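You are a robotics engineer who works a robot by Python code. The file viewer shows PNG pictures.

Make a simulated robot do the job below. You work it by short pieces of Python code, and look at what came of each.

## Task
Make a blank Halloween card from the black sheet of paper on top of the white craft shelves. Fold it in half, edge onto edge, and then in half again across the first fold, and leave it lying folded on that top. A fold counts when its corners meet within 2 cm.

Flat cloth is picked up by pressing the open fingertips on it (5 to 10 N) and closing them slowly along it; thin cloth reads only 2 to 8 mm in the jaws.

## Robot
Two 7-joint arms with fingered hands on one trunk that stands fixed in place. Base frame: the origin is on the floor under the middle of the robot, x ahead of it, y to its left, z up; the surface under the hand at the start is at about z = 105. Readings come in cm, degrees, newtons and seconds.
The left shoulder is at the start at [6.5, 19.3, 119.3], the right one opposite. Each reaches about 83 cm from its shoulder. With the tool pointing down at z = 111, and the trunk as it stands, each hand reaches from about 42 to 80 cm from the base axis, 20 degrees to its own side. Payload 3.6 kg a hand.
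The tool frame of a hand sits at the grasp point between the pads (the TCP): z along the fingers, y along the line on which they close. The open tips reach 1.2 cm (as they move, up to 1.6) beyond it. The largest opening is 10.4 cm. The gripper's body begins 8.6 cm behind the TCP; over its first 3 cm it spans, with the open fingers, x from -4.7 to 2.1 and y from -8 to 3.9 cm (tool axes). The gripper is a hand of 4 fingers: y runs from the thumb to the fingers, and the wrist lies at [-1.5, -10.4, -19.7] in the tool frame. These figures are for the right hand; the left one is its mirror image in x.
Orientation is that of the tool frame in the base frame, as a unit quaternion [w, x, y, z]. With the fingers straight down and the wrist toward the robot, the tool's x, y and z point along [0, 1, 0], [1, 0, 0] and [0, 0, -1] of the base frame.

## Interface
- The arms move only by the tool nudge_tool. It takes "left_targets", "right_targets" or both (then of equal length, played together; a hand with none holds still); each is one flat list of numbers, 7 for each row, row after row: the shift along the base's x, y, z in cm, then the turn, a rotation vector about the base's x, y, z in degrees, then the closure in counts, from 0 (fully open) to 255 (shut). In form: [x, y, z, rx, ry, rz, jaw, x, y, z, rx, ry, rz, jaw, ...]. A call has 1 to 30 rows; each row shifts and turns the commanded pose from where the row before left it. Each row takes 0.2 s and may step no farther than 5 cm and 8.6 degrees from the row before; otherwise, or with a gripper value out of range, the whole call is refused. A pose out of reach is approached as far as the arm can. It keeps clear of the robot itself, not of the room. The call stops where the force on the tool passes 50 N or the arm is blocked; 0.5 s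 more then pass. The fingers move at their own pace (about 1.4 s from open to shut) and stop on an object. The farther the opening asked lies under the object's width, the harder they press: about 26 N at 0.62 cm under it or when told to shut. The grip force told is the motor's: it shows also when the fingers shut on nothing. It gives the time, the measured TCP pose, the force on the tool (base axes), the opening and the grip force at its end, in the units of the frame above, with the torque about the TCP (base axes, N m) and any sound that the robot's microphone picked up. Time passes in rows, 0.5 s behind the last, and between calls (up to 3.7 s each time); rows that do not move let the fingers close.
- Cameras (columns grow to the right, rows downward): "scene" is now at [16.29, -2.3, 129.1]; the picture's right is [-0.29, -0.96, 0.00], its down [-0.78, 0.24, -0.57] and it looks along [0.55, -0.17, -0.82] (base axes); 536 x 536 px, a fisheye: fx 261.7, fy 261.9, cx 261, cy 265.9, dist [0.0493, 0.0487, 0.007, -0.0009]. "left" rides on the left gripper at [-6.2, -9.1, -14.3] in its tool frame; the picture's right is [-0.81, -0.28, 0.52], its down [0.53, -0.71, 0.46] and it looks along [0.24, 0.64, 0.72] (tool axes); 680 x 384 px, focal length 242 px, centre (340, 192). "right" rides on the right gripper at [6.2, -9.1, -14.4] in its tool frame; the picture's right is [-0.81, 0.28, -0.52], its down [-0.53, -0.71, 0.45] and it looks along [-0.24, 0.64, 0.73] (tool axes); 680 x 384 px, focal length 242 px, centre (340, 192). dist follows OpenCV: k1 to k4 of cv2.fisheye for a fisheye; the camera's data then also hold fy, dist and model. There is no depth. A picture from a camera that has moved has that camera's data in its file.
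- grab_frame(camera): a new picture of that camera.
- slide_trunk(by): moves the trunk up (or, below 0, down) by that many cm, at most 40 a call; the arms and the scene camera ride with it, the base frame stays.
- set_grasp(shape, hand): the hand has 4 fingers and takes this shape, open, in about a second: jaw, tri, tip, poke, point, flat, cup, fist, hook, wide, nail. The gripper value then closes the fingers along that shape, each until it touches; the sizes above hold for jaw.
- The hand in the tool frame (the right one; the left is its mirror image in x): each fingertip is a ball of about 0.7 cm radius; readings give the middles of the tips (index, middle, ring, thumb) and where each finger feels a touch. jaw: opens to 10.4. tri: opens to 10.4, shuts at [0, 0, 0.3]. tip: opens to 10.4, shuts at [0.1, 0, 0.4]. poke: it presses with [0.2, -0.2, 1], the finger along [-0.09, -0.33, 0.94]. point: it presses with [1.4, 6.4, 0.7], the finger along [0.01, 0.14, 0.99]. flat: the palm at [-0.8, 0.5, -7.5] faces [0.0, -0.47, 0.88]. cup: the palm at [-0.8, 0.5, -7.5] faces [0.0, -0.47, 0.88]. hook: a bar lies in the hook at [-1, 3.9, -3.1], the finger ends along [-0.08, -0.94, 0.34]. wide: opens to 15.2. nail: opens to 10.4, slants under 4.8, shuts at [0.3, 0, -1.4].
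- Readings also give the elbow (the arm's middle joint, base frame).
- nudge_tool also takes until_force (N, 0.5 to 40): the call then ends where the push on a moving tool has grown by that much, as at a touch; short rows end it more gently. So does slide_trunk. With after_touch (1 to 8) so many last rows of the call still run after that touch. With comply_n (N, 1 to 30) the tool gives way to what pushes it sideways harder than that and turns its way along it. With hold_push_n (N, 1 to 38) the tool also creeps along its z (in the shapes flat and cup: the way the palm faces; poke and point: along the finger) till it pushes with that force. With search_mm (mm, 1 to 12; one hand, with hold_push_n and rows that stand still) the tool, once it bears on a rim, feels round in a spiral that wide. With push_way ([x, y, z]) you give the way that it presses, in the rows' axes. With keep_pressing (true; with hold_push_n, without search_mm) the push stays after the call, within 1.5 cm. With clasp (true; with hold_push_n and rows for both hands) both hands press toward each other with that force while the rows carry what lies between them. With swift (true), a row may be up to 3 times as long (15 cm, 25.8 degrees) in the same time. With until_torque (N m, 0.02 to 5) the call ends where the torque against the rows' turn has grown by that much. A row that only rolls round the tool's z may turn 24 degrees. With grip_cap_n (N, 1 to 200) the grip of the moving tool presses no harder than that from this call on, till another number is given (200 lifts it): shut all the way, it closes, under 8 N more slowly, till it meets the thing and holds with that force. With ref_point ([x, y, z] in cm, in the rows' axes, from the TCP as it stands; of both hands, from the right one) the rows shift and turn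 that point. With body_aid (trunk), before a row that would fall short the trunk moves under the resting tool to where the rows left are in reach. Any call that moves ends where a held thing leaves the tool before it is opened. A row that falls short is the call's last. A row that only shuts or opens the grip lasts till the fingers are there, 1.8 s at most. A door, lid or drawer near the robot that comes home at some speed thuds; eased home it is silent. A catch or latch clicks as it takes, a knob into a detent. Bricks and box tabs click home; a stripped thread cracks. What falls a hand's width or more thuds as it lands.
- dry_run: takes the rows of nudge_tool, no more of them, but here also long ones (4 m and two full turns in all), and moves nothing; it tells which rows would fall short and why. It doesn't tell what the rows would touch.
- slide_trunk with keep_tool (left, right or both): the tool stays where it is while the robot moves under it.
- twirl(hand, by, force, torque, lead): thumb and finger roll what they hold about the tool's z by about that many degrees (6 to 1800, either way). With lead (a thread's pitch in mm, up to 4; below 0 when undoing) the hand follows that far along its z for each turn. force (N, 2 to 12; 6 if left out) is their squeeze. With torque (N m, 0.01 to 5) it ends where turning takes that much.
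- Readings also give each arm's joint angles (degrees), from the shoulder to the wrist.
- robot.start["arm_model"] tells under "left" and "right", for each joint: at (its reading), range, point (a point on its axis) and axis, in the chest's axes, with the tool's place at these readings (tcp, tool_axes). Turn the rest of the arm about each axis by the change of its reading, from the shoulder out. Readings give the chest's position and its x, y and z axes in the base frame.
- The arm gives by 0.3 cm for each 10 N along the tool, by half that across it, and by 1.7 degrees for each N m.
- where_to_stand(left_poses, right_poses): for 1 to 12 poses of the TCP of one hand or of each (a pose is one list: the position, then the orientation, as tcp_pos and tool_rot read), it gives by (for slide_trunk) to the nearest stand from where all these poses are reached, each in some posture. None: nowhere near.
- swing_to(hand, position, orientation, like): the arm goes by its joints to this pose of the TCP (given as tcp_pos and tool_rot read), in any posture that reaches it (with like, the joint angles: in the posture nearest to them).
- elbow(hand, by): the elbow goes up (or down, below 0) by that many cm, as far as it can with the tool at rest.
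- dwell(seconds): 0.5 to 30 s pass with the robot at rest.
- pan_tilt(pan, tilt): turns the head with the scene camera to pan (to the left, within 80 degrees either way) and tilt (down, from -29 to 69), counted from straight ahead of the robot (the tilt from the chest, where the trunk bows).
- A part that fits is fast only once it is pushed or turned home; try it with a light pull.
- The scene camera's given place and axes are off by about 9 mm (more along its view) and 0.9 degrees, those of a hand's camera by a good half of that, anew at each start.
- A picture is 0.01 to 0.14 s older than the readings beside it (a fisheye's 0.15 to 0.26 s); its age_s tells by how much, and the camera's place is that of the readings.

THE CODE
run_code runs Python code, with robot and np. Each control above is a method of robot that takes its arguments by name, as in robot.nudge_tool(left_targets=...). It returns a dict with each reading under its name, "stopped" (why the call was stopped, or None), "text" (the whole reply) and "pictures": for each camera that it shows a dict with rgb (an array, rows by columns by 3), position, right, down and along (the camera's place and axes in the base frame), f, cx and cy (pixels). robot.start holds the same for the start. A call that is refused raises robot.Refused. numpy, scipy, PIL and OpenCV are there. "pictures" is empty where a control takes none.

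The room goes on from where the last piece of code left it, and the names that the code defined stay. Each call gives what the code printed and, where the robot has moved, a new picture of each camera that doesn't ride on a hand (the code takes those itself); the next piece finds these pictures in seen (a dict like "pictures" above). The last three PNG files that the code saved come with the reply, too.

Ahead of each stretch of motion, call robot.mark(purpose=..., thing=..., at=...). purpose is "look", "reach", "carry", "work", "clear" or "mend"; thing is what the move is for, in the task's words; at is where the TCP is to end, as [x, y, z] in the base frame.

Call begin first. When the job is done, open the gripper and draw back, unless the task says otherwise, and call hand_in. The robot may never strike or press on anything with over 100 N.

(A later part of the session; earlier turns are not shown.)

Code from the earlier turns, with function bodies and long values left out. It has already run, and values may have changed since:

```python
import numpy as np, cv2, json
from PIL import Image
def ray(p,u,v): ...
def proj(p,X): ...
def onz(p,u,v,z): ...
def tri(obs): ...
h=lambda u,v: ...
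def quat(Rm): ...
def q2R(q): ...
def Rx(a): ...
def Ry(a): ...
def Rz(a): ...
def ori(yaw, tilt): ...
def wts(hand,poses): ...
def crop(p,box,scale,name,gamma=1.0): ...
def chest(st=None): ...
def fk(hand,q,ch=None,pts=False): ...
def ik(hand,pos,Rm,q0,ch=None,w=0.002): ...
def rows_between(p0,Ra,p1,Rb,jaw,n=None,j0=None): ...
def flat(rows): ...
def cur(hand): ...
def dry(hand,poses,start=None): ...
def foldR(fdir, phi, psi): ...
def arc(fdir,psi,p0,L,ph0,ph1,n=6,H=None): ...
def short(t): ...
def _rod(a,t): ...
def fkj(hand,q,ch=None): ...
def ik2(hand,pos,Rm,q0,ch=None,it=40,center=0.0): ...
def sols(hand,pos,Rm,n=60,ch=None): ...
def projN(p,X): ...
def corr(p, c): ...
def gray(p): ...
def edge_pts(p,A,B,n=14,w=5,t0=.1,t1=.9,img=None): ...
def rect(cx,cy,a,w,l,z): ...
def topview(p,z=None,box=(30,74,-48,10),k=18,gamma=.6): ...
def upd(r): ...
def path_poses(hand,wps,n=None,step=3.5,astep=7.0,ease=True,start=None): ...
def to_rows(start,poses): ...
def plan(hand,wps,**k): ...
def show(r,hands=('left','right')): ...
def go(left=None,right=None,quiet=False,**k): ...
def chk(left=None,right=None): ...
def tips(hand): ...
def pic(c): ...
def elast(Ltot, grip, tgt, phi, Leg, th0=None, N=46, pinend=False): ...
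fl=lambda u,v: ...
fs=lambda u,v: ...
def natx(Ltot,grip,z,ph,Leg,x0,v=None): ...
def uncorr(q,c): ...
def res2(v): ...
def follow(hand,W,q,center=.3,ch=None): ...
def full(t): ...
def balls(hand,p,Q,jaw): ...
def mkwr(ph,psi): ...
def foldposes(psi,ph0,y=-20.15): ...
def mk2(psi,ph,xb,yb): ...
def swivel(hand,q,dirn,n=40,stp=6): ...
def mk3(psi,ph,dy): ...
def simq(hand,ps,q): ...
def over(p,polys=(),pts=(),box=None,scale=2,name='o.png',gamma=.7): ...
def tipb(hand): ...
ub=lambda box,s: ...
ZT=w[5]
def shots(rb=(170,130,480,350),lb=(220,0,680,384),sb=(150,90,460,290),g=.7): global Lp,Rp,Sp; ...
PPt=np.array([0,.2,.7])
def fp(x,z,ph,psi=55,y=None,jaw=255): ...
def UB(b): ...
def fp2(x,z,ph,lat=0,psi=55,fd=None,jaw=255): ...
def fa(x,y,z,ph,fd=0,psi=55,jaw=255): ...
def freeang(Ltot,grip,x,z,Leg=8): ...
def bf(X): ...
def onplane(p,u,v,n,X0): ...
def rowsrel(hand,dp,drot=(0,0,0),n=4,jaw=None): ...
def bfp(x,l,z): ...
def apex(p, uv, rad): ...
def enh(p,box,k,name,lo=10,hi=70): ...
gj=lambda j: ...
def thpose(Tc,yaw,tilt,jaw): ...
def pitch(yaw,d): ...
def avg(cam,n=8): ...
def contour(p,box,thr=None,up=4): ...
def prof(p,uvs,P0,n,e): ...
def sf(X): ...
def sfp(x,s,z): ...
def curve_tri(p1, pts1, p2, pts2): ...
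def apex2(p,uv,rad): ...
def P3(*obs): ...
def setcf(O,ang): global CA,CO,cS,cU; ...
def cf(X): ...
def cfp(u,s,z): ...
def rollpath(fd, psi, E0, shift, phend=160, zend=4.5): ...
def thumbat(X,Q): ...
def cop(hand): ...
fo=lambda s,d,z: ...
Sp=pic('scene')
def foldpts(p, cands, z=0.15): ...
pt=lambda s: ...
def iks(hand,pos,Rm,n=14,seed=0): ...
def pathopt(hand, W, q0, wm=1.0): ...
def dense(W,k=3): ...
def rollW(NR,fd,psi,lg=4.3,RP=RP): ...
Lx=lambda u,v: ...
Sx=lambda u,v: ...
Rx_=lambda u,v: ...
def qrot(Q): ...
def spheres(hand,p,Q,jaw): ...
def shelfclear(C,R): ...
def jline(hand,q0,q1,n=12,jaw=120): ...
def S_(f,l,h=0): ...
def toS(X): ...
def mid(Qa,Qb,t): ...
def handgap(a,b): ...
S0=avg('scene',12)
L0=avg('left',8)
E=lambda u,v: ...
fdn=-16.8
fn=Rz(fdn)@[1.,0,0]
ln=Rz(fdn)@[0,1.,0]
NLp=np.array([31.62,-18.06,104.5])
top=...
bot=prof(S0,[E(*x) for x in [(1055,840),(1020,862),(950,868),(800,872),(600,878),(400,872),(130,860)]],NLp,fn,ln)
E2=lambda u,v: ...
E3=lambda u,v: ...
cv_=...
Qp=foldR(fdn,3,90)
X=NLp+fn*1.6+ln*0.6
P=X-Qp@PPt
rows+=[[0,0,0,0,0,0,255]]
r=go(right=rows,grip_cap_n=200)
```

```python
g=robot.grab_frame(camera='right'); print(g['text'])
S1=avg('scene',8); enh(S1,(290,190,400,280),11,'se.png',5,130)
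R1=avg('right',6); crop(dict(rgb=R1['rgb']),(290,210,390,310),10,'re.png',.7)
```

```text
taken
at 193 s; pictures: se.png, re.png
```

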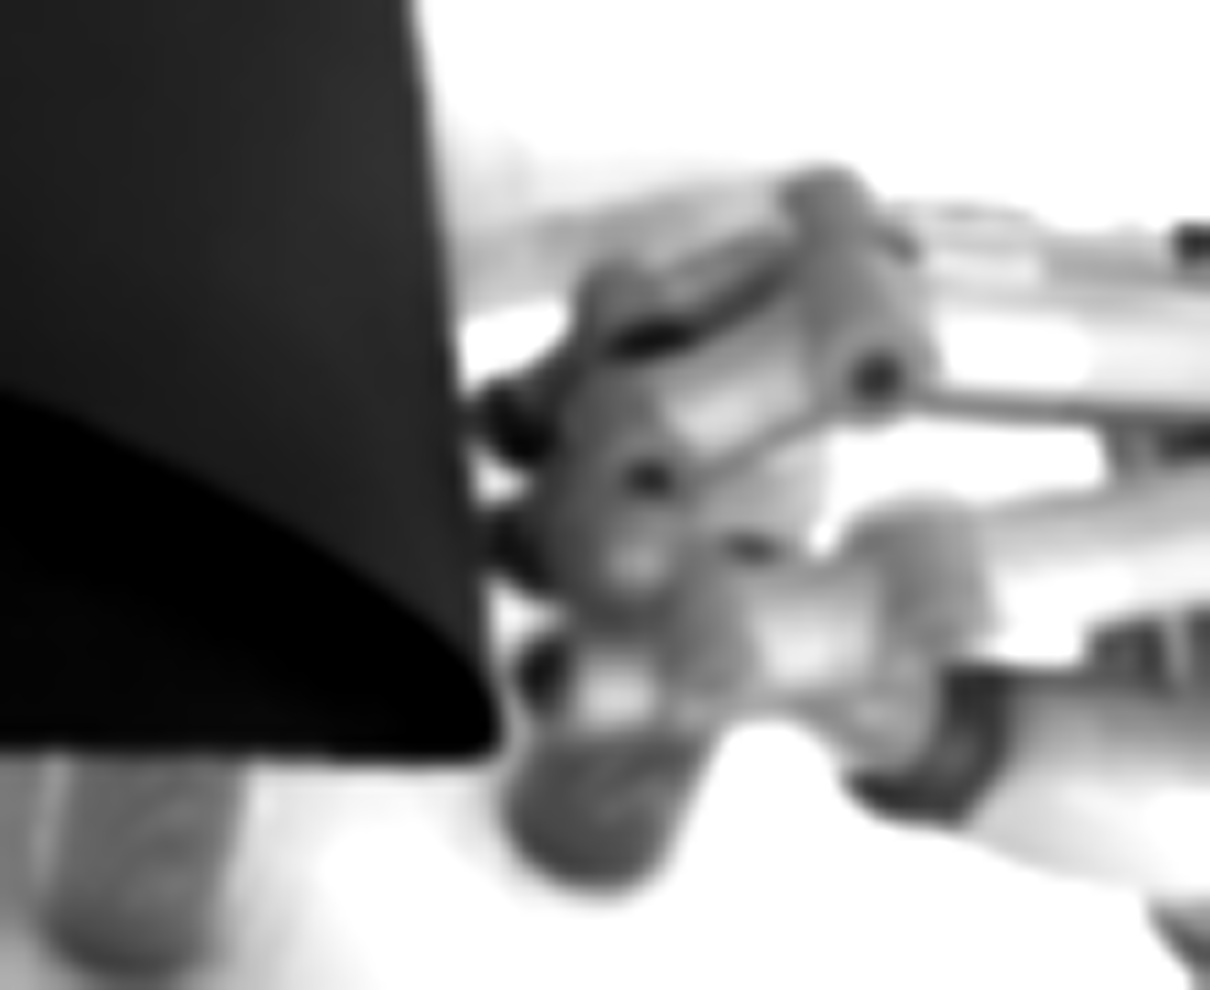

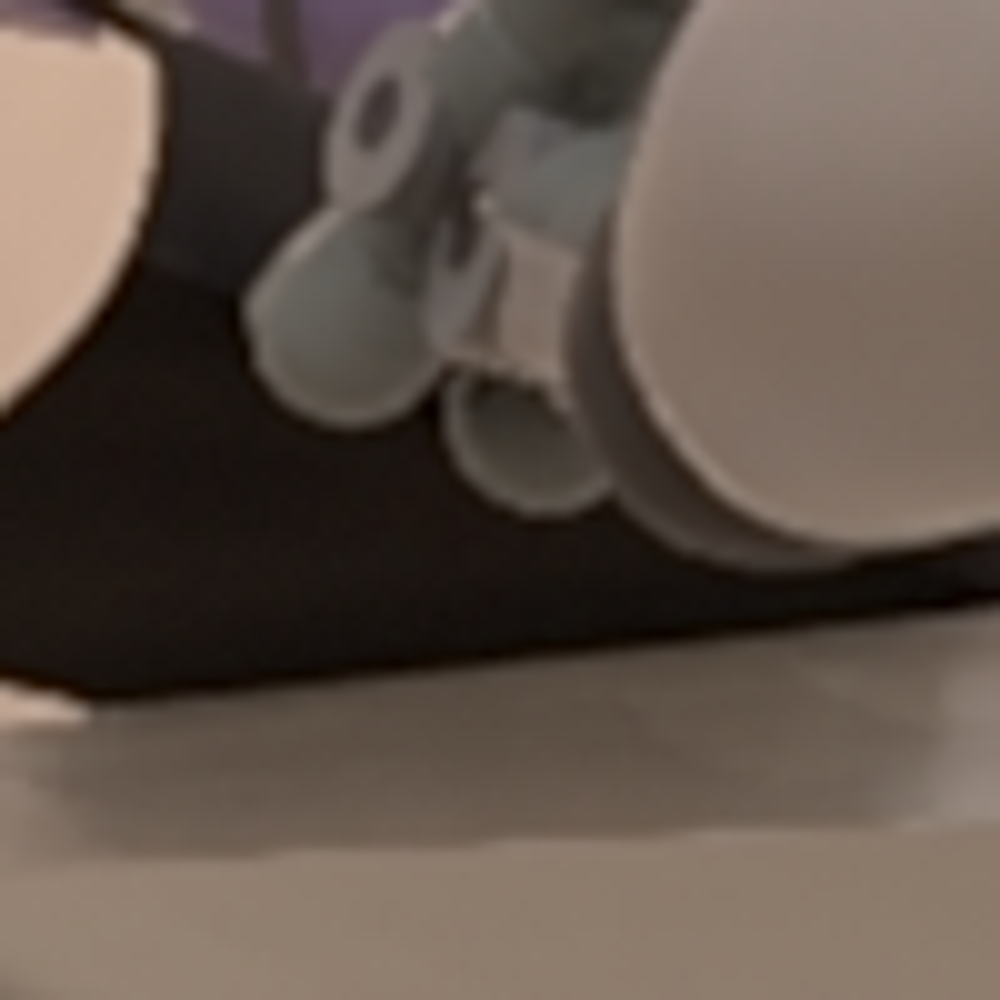

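```python
shots(rb=(200,150,480,350),lb=(200,0,680,384),sb=(200,70,440,300))
enh(S1,(240,170,360,270),10,'se.png',5,70)
print({k:v for k,v in g.items() if k not in('pictures',)})
```

```text
{'stopped': None, 'text': 'taken', 'taken': ''}
at 194 s; pictures: l.png, s.png, se.png
```

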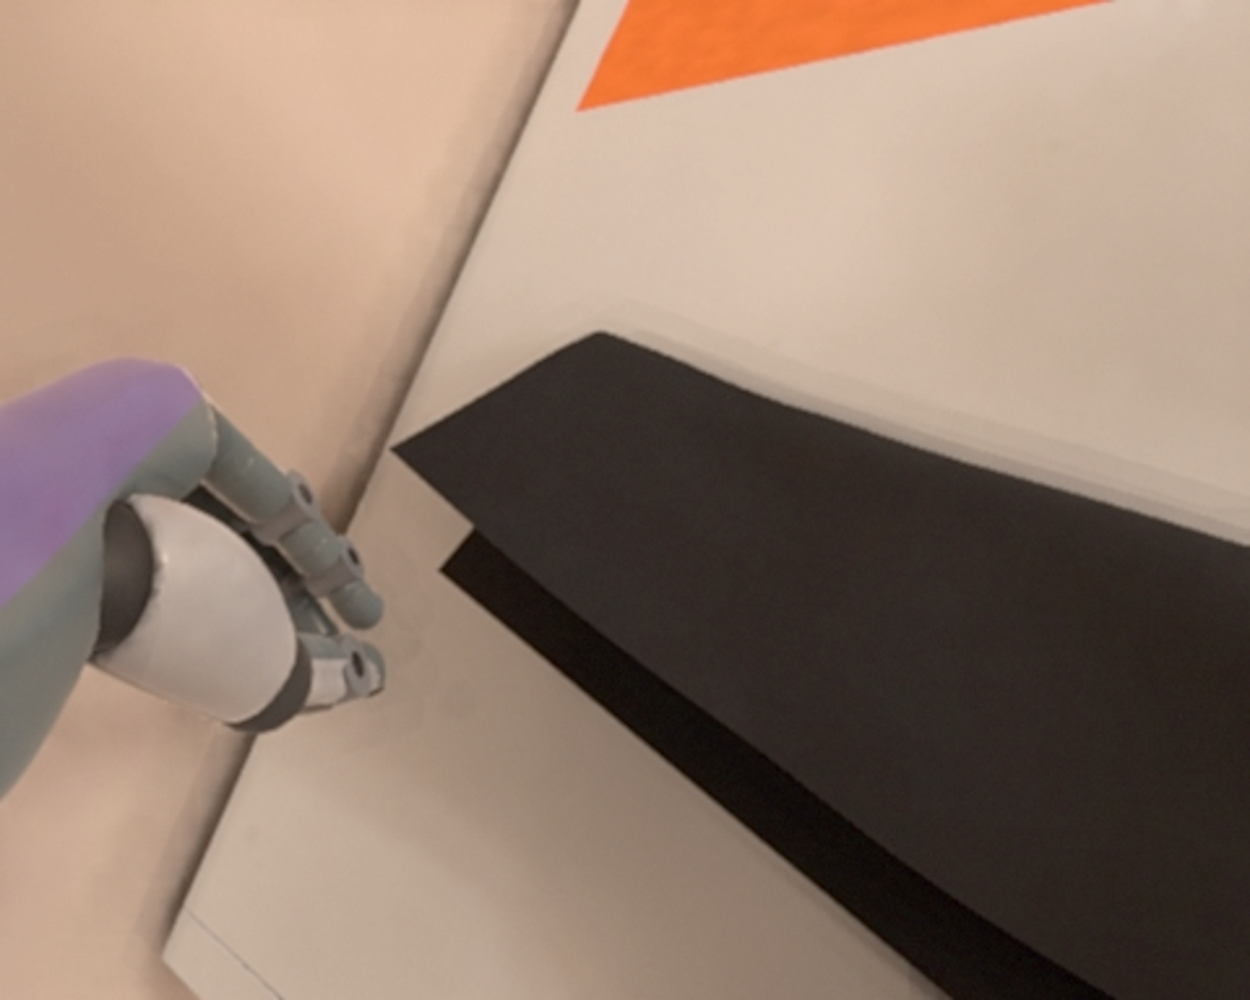

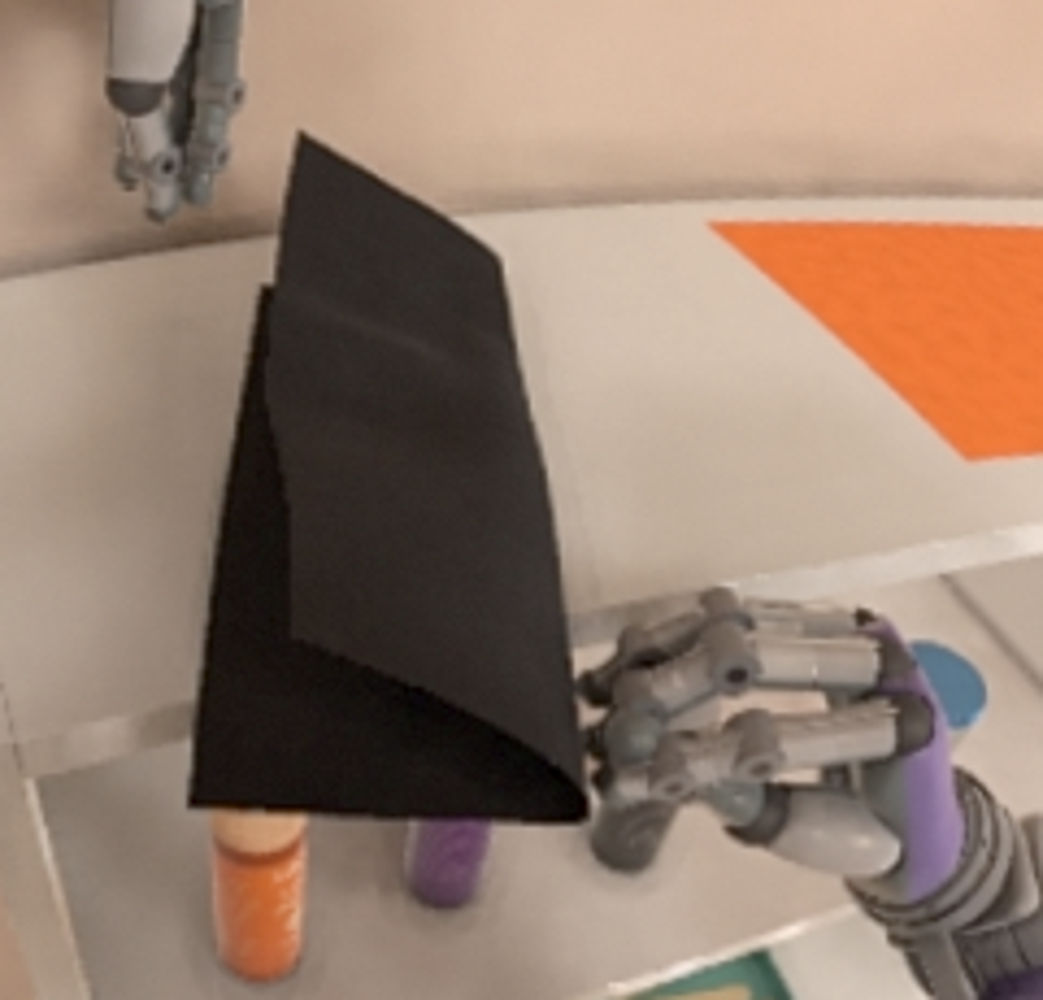

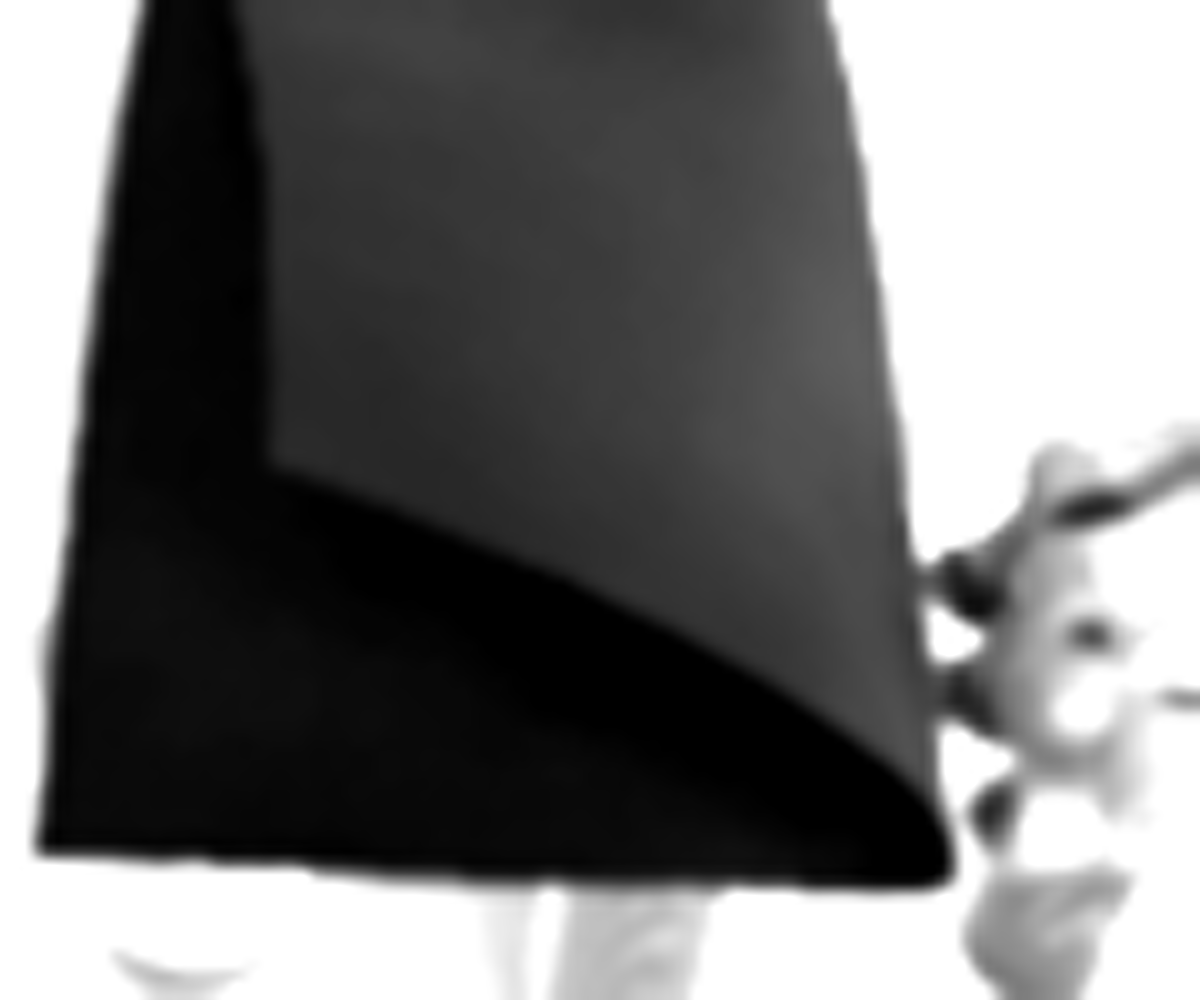

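```python
S2_=avg('scene',24); R2_=avg('right',12)
def enh2(p,box,k,name,lo,hi,g=1.0):
    a=p['rgb'][box[1]:box[3],box[0]:box[2]].astype(np.float32).mean(2)
    a=np.clip((a-lo)/(hi-lo),0,1)**g*255
    Image.fromarray(cv2.resize(a.astype(np.uint8),None,fx=k,fy=k,interpolation=cv2.INTER_CUBIC)).save(name)
enh2(S2_,(305,230,350,270),25,'se.png',3,150,.45)
enh2(S0,(312,225,357,265),25,'se0.png',3,150,.45)
enh2(R2_,(250,180,380,300),9,'re.png',5,120,.5)
```

```text
at 194 s; pictures: se.png, se0.png, re.png
```

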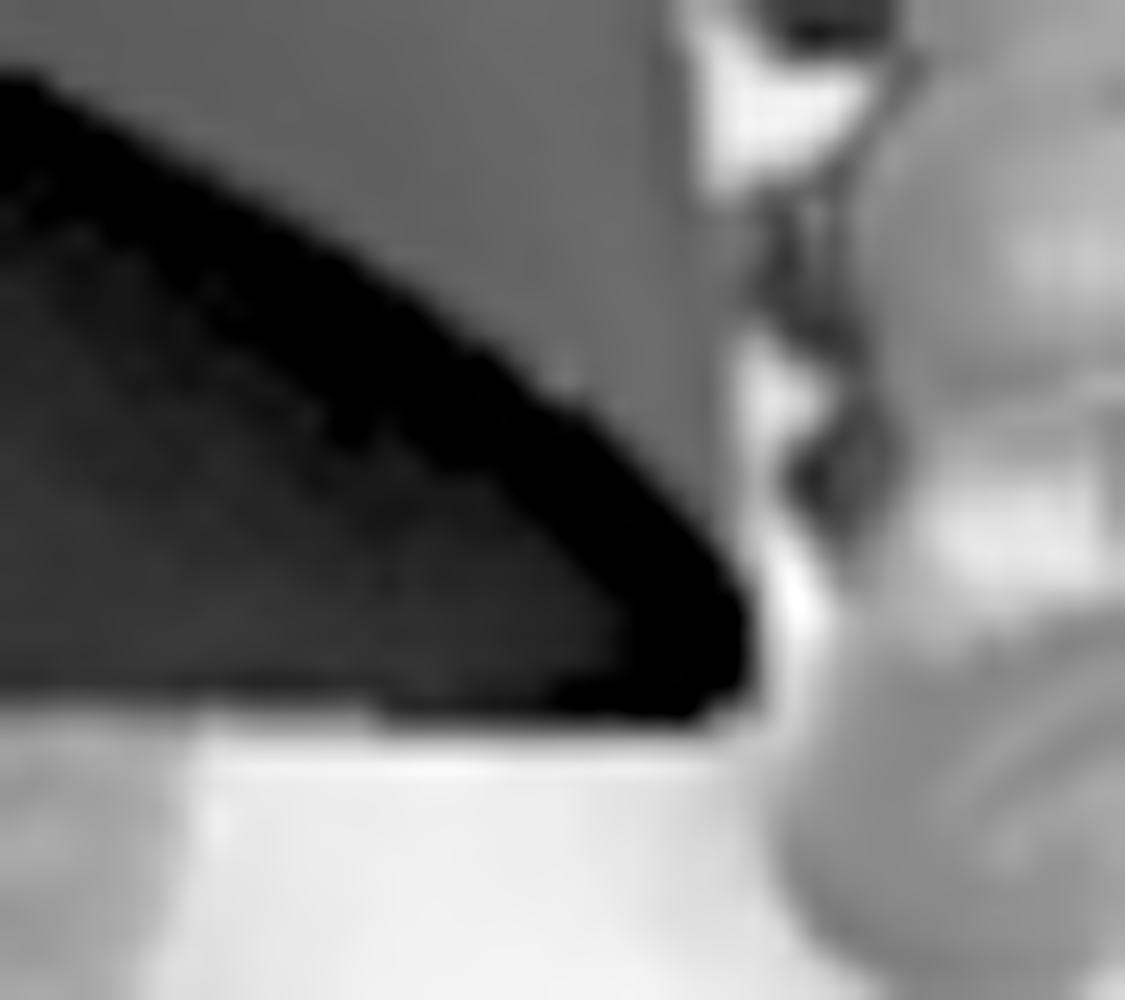

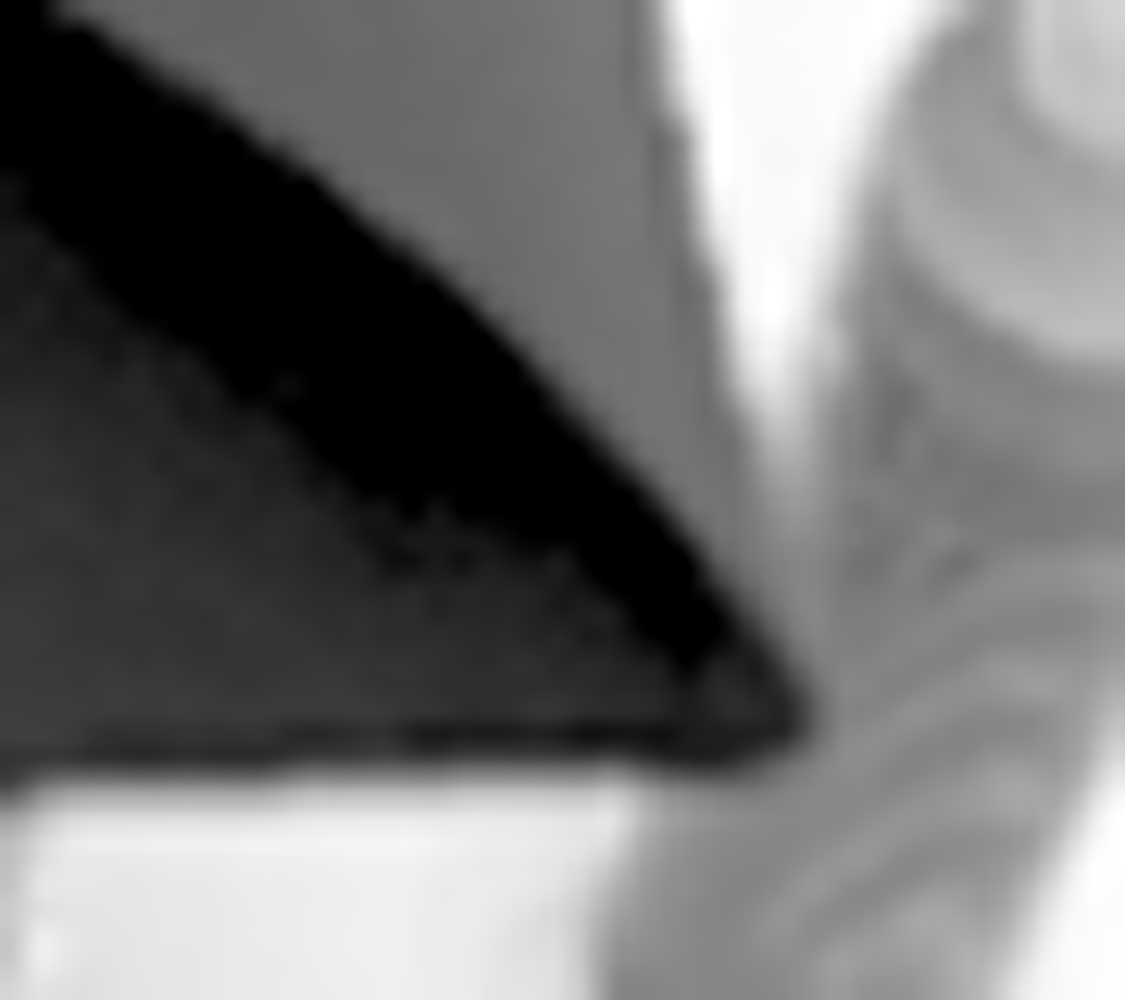

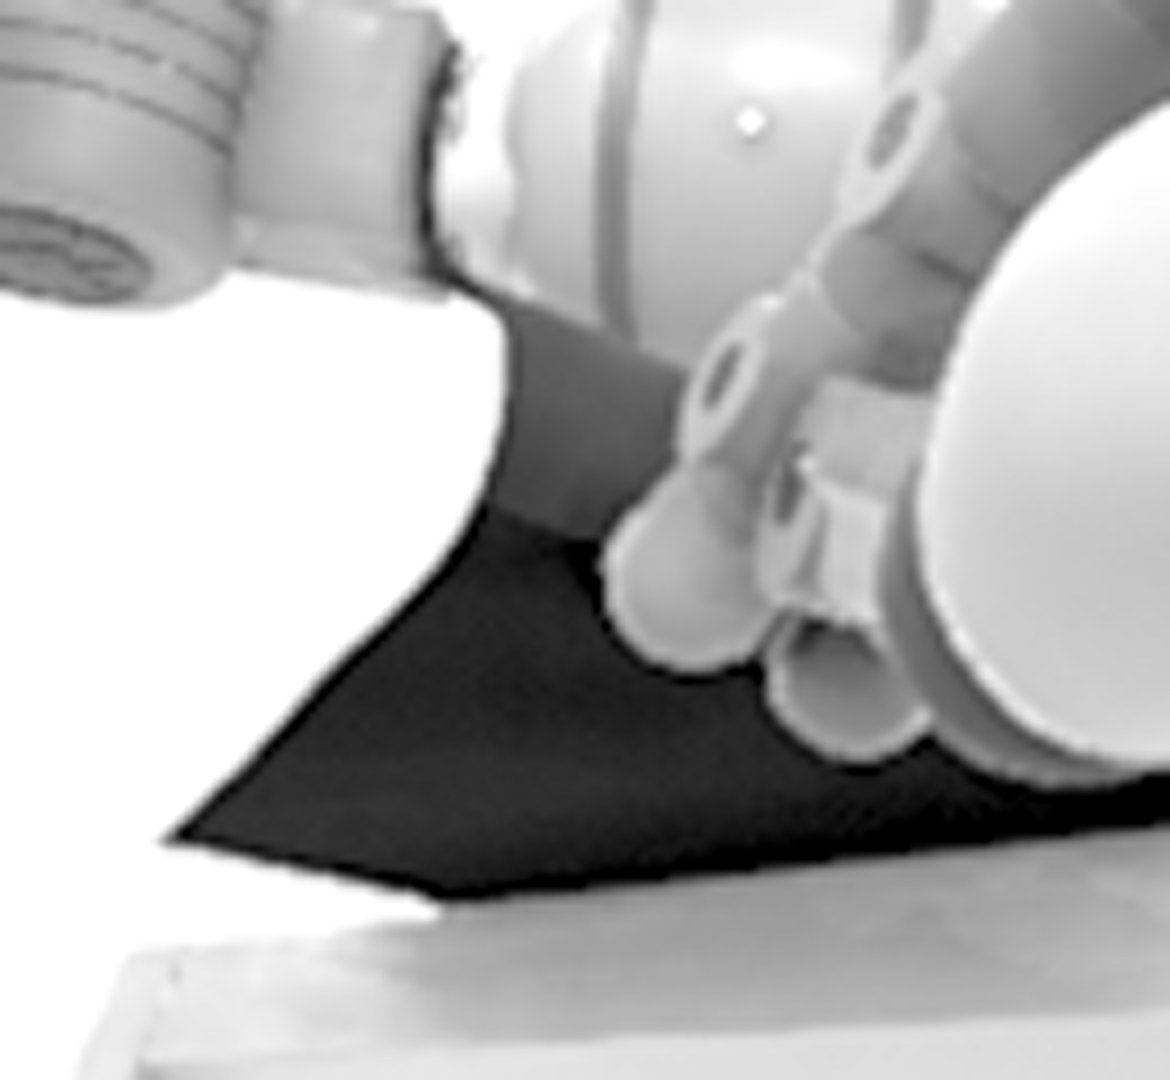

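```python
ks=min(1360/240,1000/230); Sx2=lambda u,v:(Sp,200+(u+.5)/ks-.5,70+(v+.5)/ks-.5); Re=lambda u,v:(R2_,250+(u+.5)/9-.5,180+(v+.5)/9-.5)
pts=dict(FLbot=(Re(155,842),Sx2(187,807)),NL=(Re(487,502),Sx2(589,815)),FLtop=(Re(452,290),Sx2(291,636)),FRtop=(Lx(389,449),Sx2(301,129)),FRbot=(Lx(440,571),Sx2(262,285)),NR=(Lx(602,331),Sx2(503,262)))
for nm,o in pts.items():
    X,e=P3(*o); print(nm,X,e,toS(X))
print(onz(*Lx(440,571),ZT+.05),onz(*Sx2(262,285),ZT+.05))
e1=[onz(*Lx(*u),ZT+.05) for u in [(440,571),(600,703),(800,872),(948,998)]]; print(np.array(e1), np.degrees(np.arctan2(*(e1[0]-e1[-1])[1::-1])))
```

```text
FLbot [ 35.43  -6.05 104.4 ] [0.04, 0.04] [-29.65  13.47  -0.37]
NL [ 31.53 -16.68 104.57] [0.0, 0.0] [-30.74   2.19  -0.2 ]
FLtop [ 34.49  -8.86 111.27] [0.28, 0.28] [-29.85  10.51   6.5 ]
FRtop [ 62.18 -18.35 112.69] [0.13, 0.13] [-0.66  8.35  7.92]
FRbot [ 63.84 -17.14 104.78] [0.11, 0.11] [0.64 9.94 0.01]
NR [ 59.98 -27.53 106.45] [0.05, 0.05] [-0.46 -1.09  1.67]
[ 63.84 -17.02 104.82] [ 63.75 -17.23 104.82]
[[ 63.84 -17.02 104.82]
 [ 56.63 -14.15 104.82]
 [ 50.97 -11.81 104.82]
 [ 48.09 -10.6  104.82]] -22.180118809844224
at 194 s; pictures: none, as the robot has not moved
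```

```python
fd=-21.3; fv=Rz(fd)@[1.,0,0]; lv=Rz(fd)@[0,1.,0]; NLp=np.array([31.5,-16.72,ZT]); NR=NLp+fv*30.48
PSI=92; Qg=foldR(fd,5,PSI)
p,Q=cur('right')
Gx=S_(-28.4,4.2,0)
Pin=Gx+[0,0,1.9]-Qg@PPt
w=[(p-Q[:,2]*1.5+[0,0,.6],Q,170),(p-Q[:,2]*0.5+[0,0,1.7],mid(Q,Qg,.5),115),(Pin,Qg,110)]
st,ps=path_poses('right',w,n=9)
ps=[(a,b,j) for (a,b,c),j in zip(ps,[220,185,150,115,110,110,110,110,110])]
rows=to_rows(st,ps); print(np.array([x[0] for x in ps]).round(1)); print(chk(right=rows)[:500]); print(shelfclear(*spheres('right',Pin-[0,0,2],Qg,255)))
```

```text
[[ 32.8 -19.5 104.8]
 [ 32.7 -20.  105.2]
 [ 32.8 -19.5 106. ]
 [ 33.1 -18.7 106.3]
 [ 33.4 -17.8 106.4]
 [ 33.7 -16.8 106.4]
 [ 34.1 -15.9 106.5]
 [ 34.4 -15.  106.5]
 [ 34.7 -14.2 106.5]]
every row is in reach
right fingertips at the last pose, as now bent (base frame): [[34.3, -14.0, 106.1], [35.8, -14.6, 105.9], [37.4, -15.2, 106.5], [34.9, -14.6, 107.3]]
(np.float64(0.706936675696934), 8)
at 194 s; pictures: scene
```

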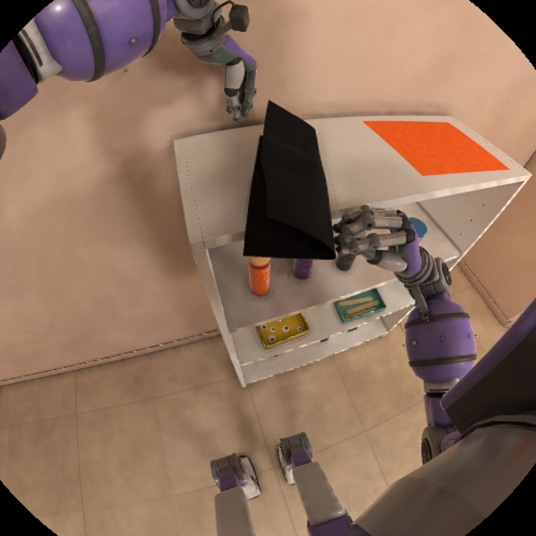

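```python
robot.mark(purpose='mend',thing='black sheet of paper',at=list(ps[3][0].round(1)))
rr=to_rows(st,[(ps[0][0],ps[0][1],110),(ps[1][0],ps[1][1],110),(ps[1][0]+[0,0,.6],ps[2][1],110),(ps[1][0]+[0,0,1.2],ps[3][1],110)])
r=go(right=rr,grip_cap_n=7)
print(r['right_fingertips'])
shots(rb=(200,150,480,350),lb=(200,0,680,384),sb=(200,70,440,300))
```

```text
t 195.7 stopped None
  right [32.85, -20.06, 106.12] [0.086, 0.134, 0.694, 0.702] F [0.0, -0.5, -0.7] gap 1.76 0.1 q [10.5, 15.0, 28.9, 114.6, 146.7, -78.8, -72.7]
   > right joints allow a turn about the tool's z of: [80.0, -130.0]
[[0.58, -0.07, -0.4], [-1.09, 0.3, -0.7], [-2.82, 3.67, -0.07], [-0.15, 1.0, -0.85]]
at 196 s; pictures: scene, r.png, l.png, s.png
```

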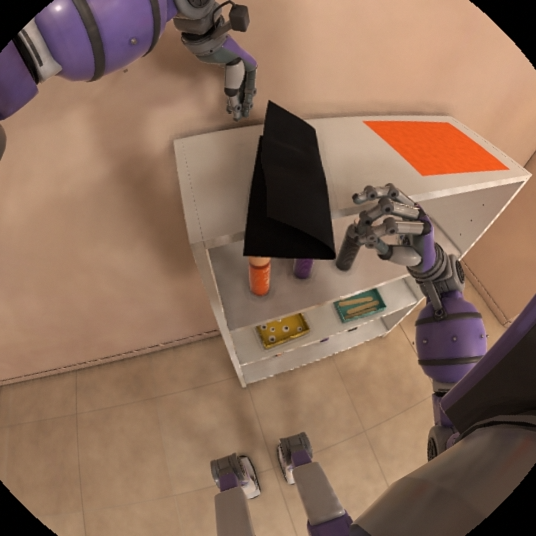

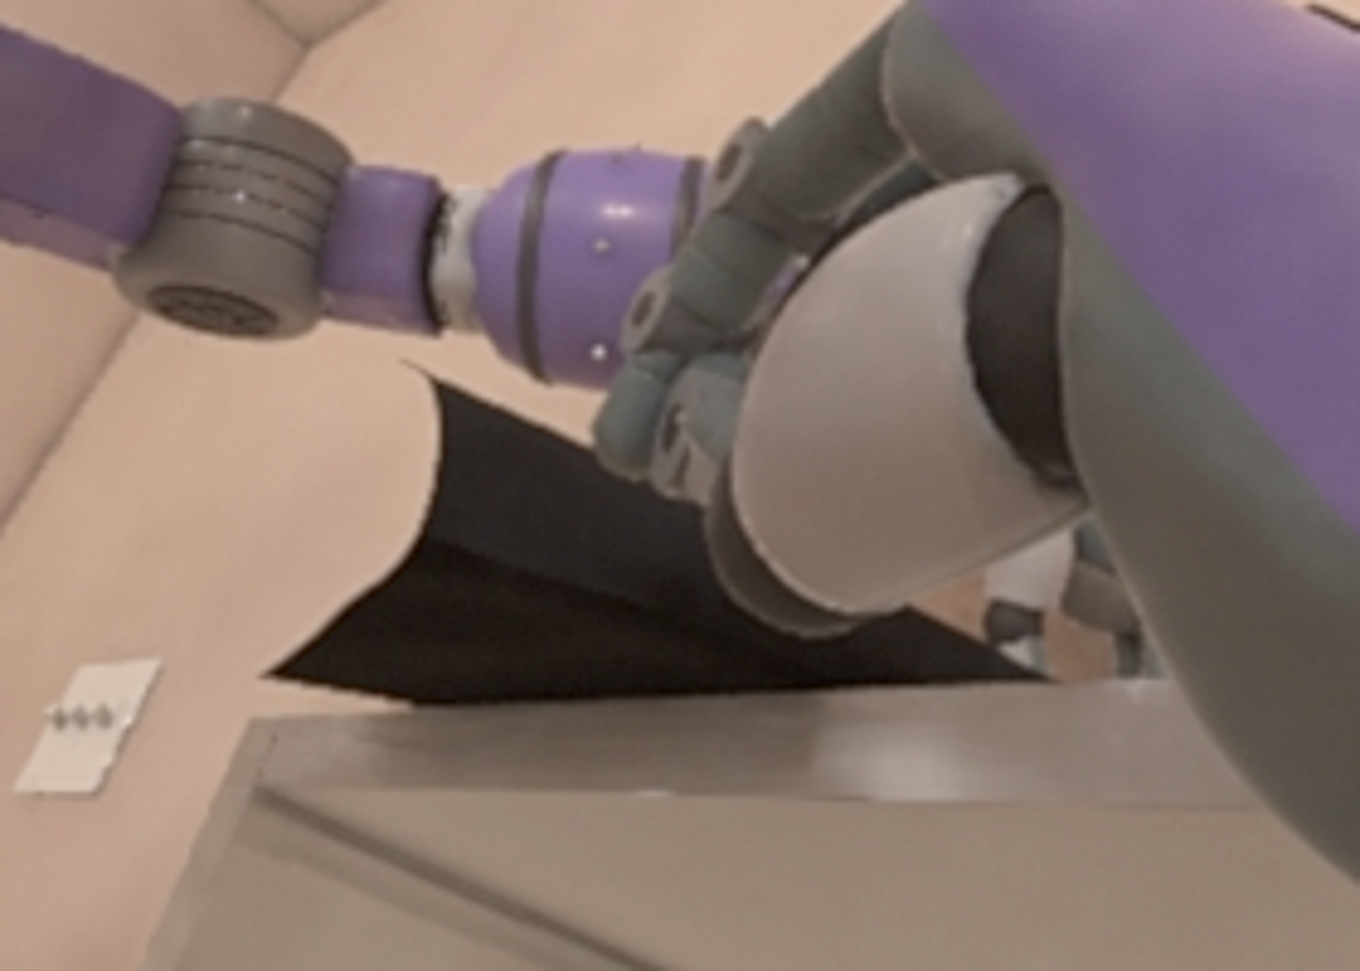

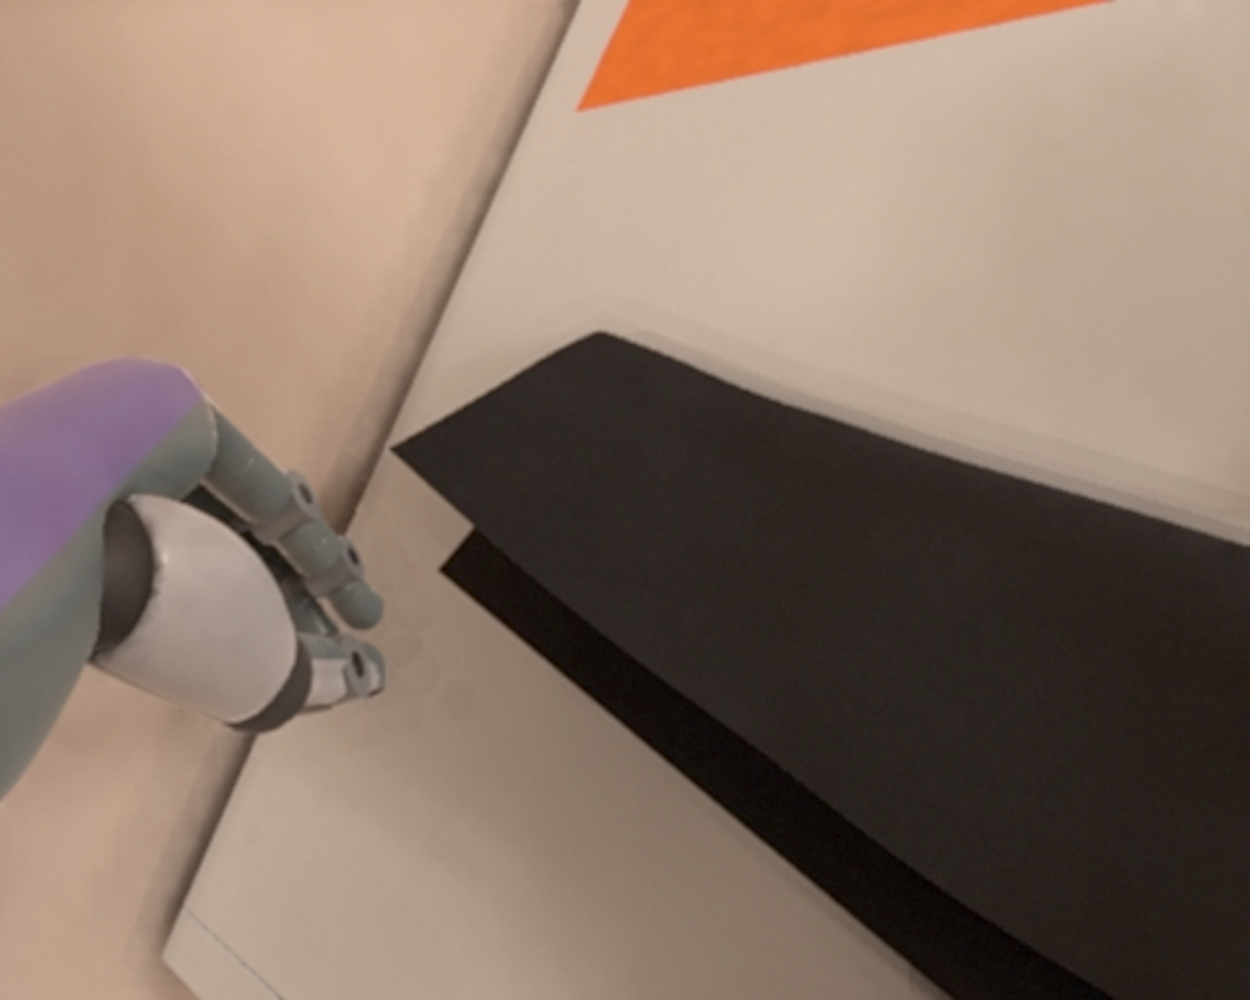

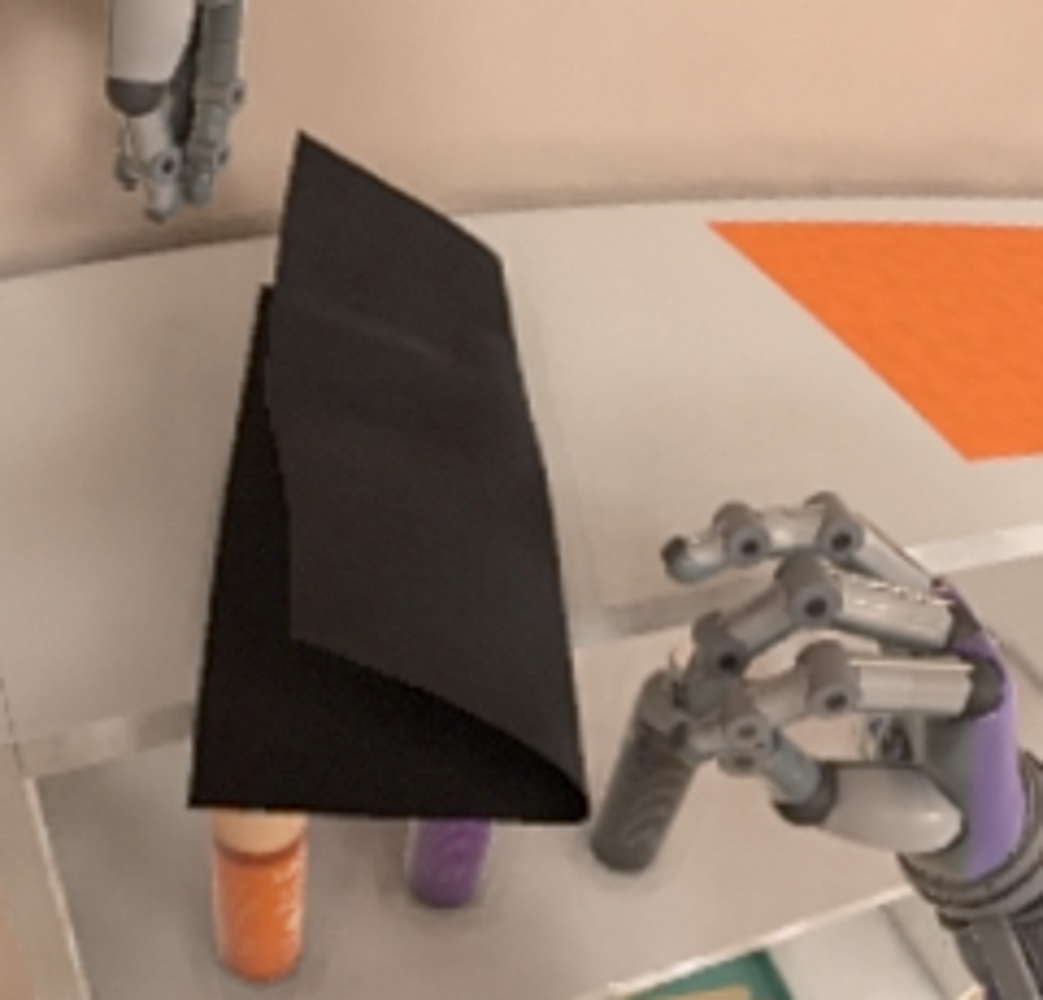

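```python
robot.mark(purpose='mend',thing='right hand fingers',at=list(cur('right')[0].round(1)))
r=go(right=[[0,0,0,0,0,0,0]],grip_cap_n=200)
print(r['right_fingertips'],r.get('right_touch'))
shots(rb=(200,150,480,350),lb=(200,0,680,384),sb=(300,150,460,300))
```

```text
t 201.0 stopped None
  right [32.86, -20.06, 106.11] [0.088, 0.133, 0.694, 0.702] F [-0.4, 0.0, -0.1] gap 9.69 0.1 q [10.5, 15.0, 28.8, 114.5, 146.7, -78.9, -72.8]
   > left_mean force: [0.09, 0.04, 0.06]
   > right_mean force: [0.1, 0.13, 0.03]
   > right joints allow a turn about the tool's z of: [80.0, -130.0]
[[0.63, 5.91, 0.33], [-1.04, 5.84, 0.3], [-2.83, 6.02, 0.17], [0.02, -5.96, 0.31]] None
at 201 s; pictures: scene, r.png, l.png, s.png
```

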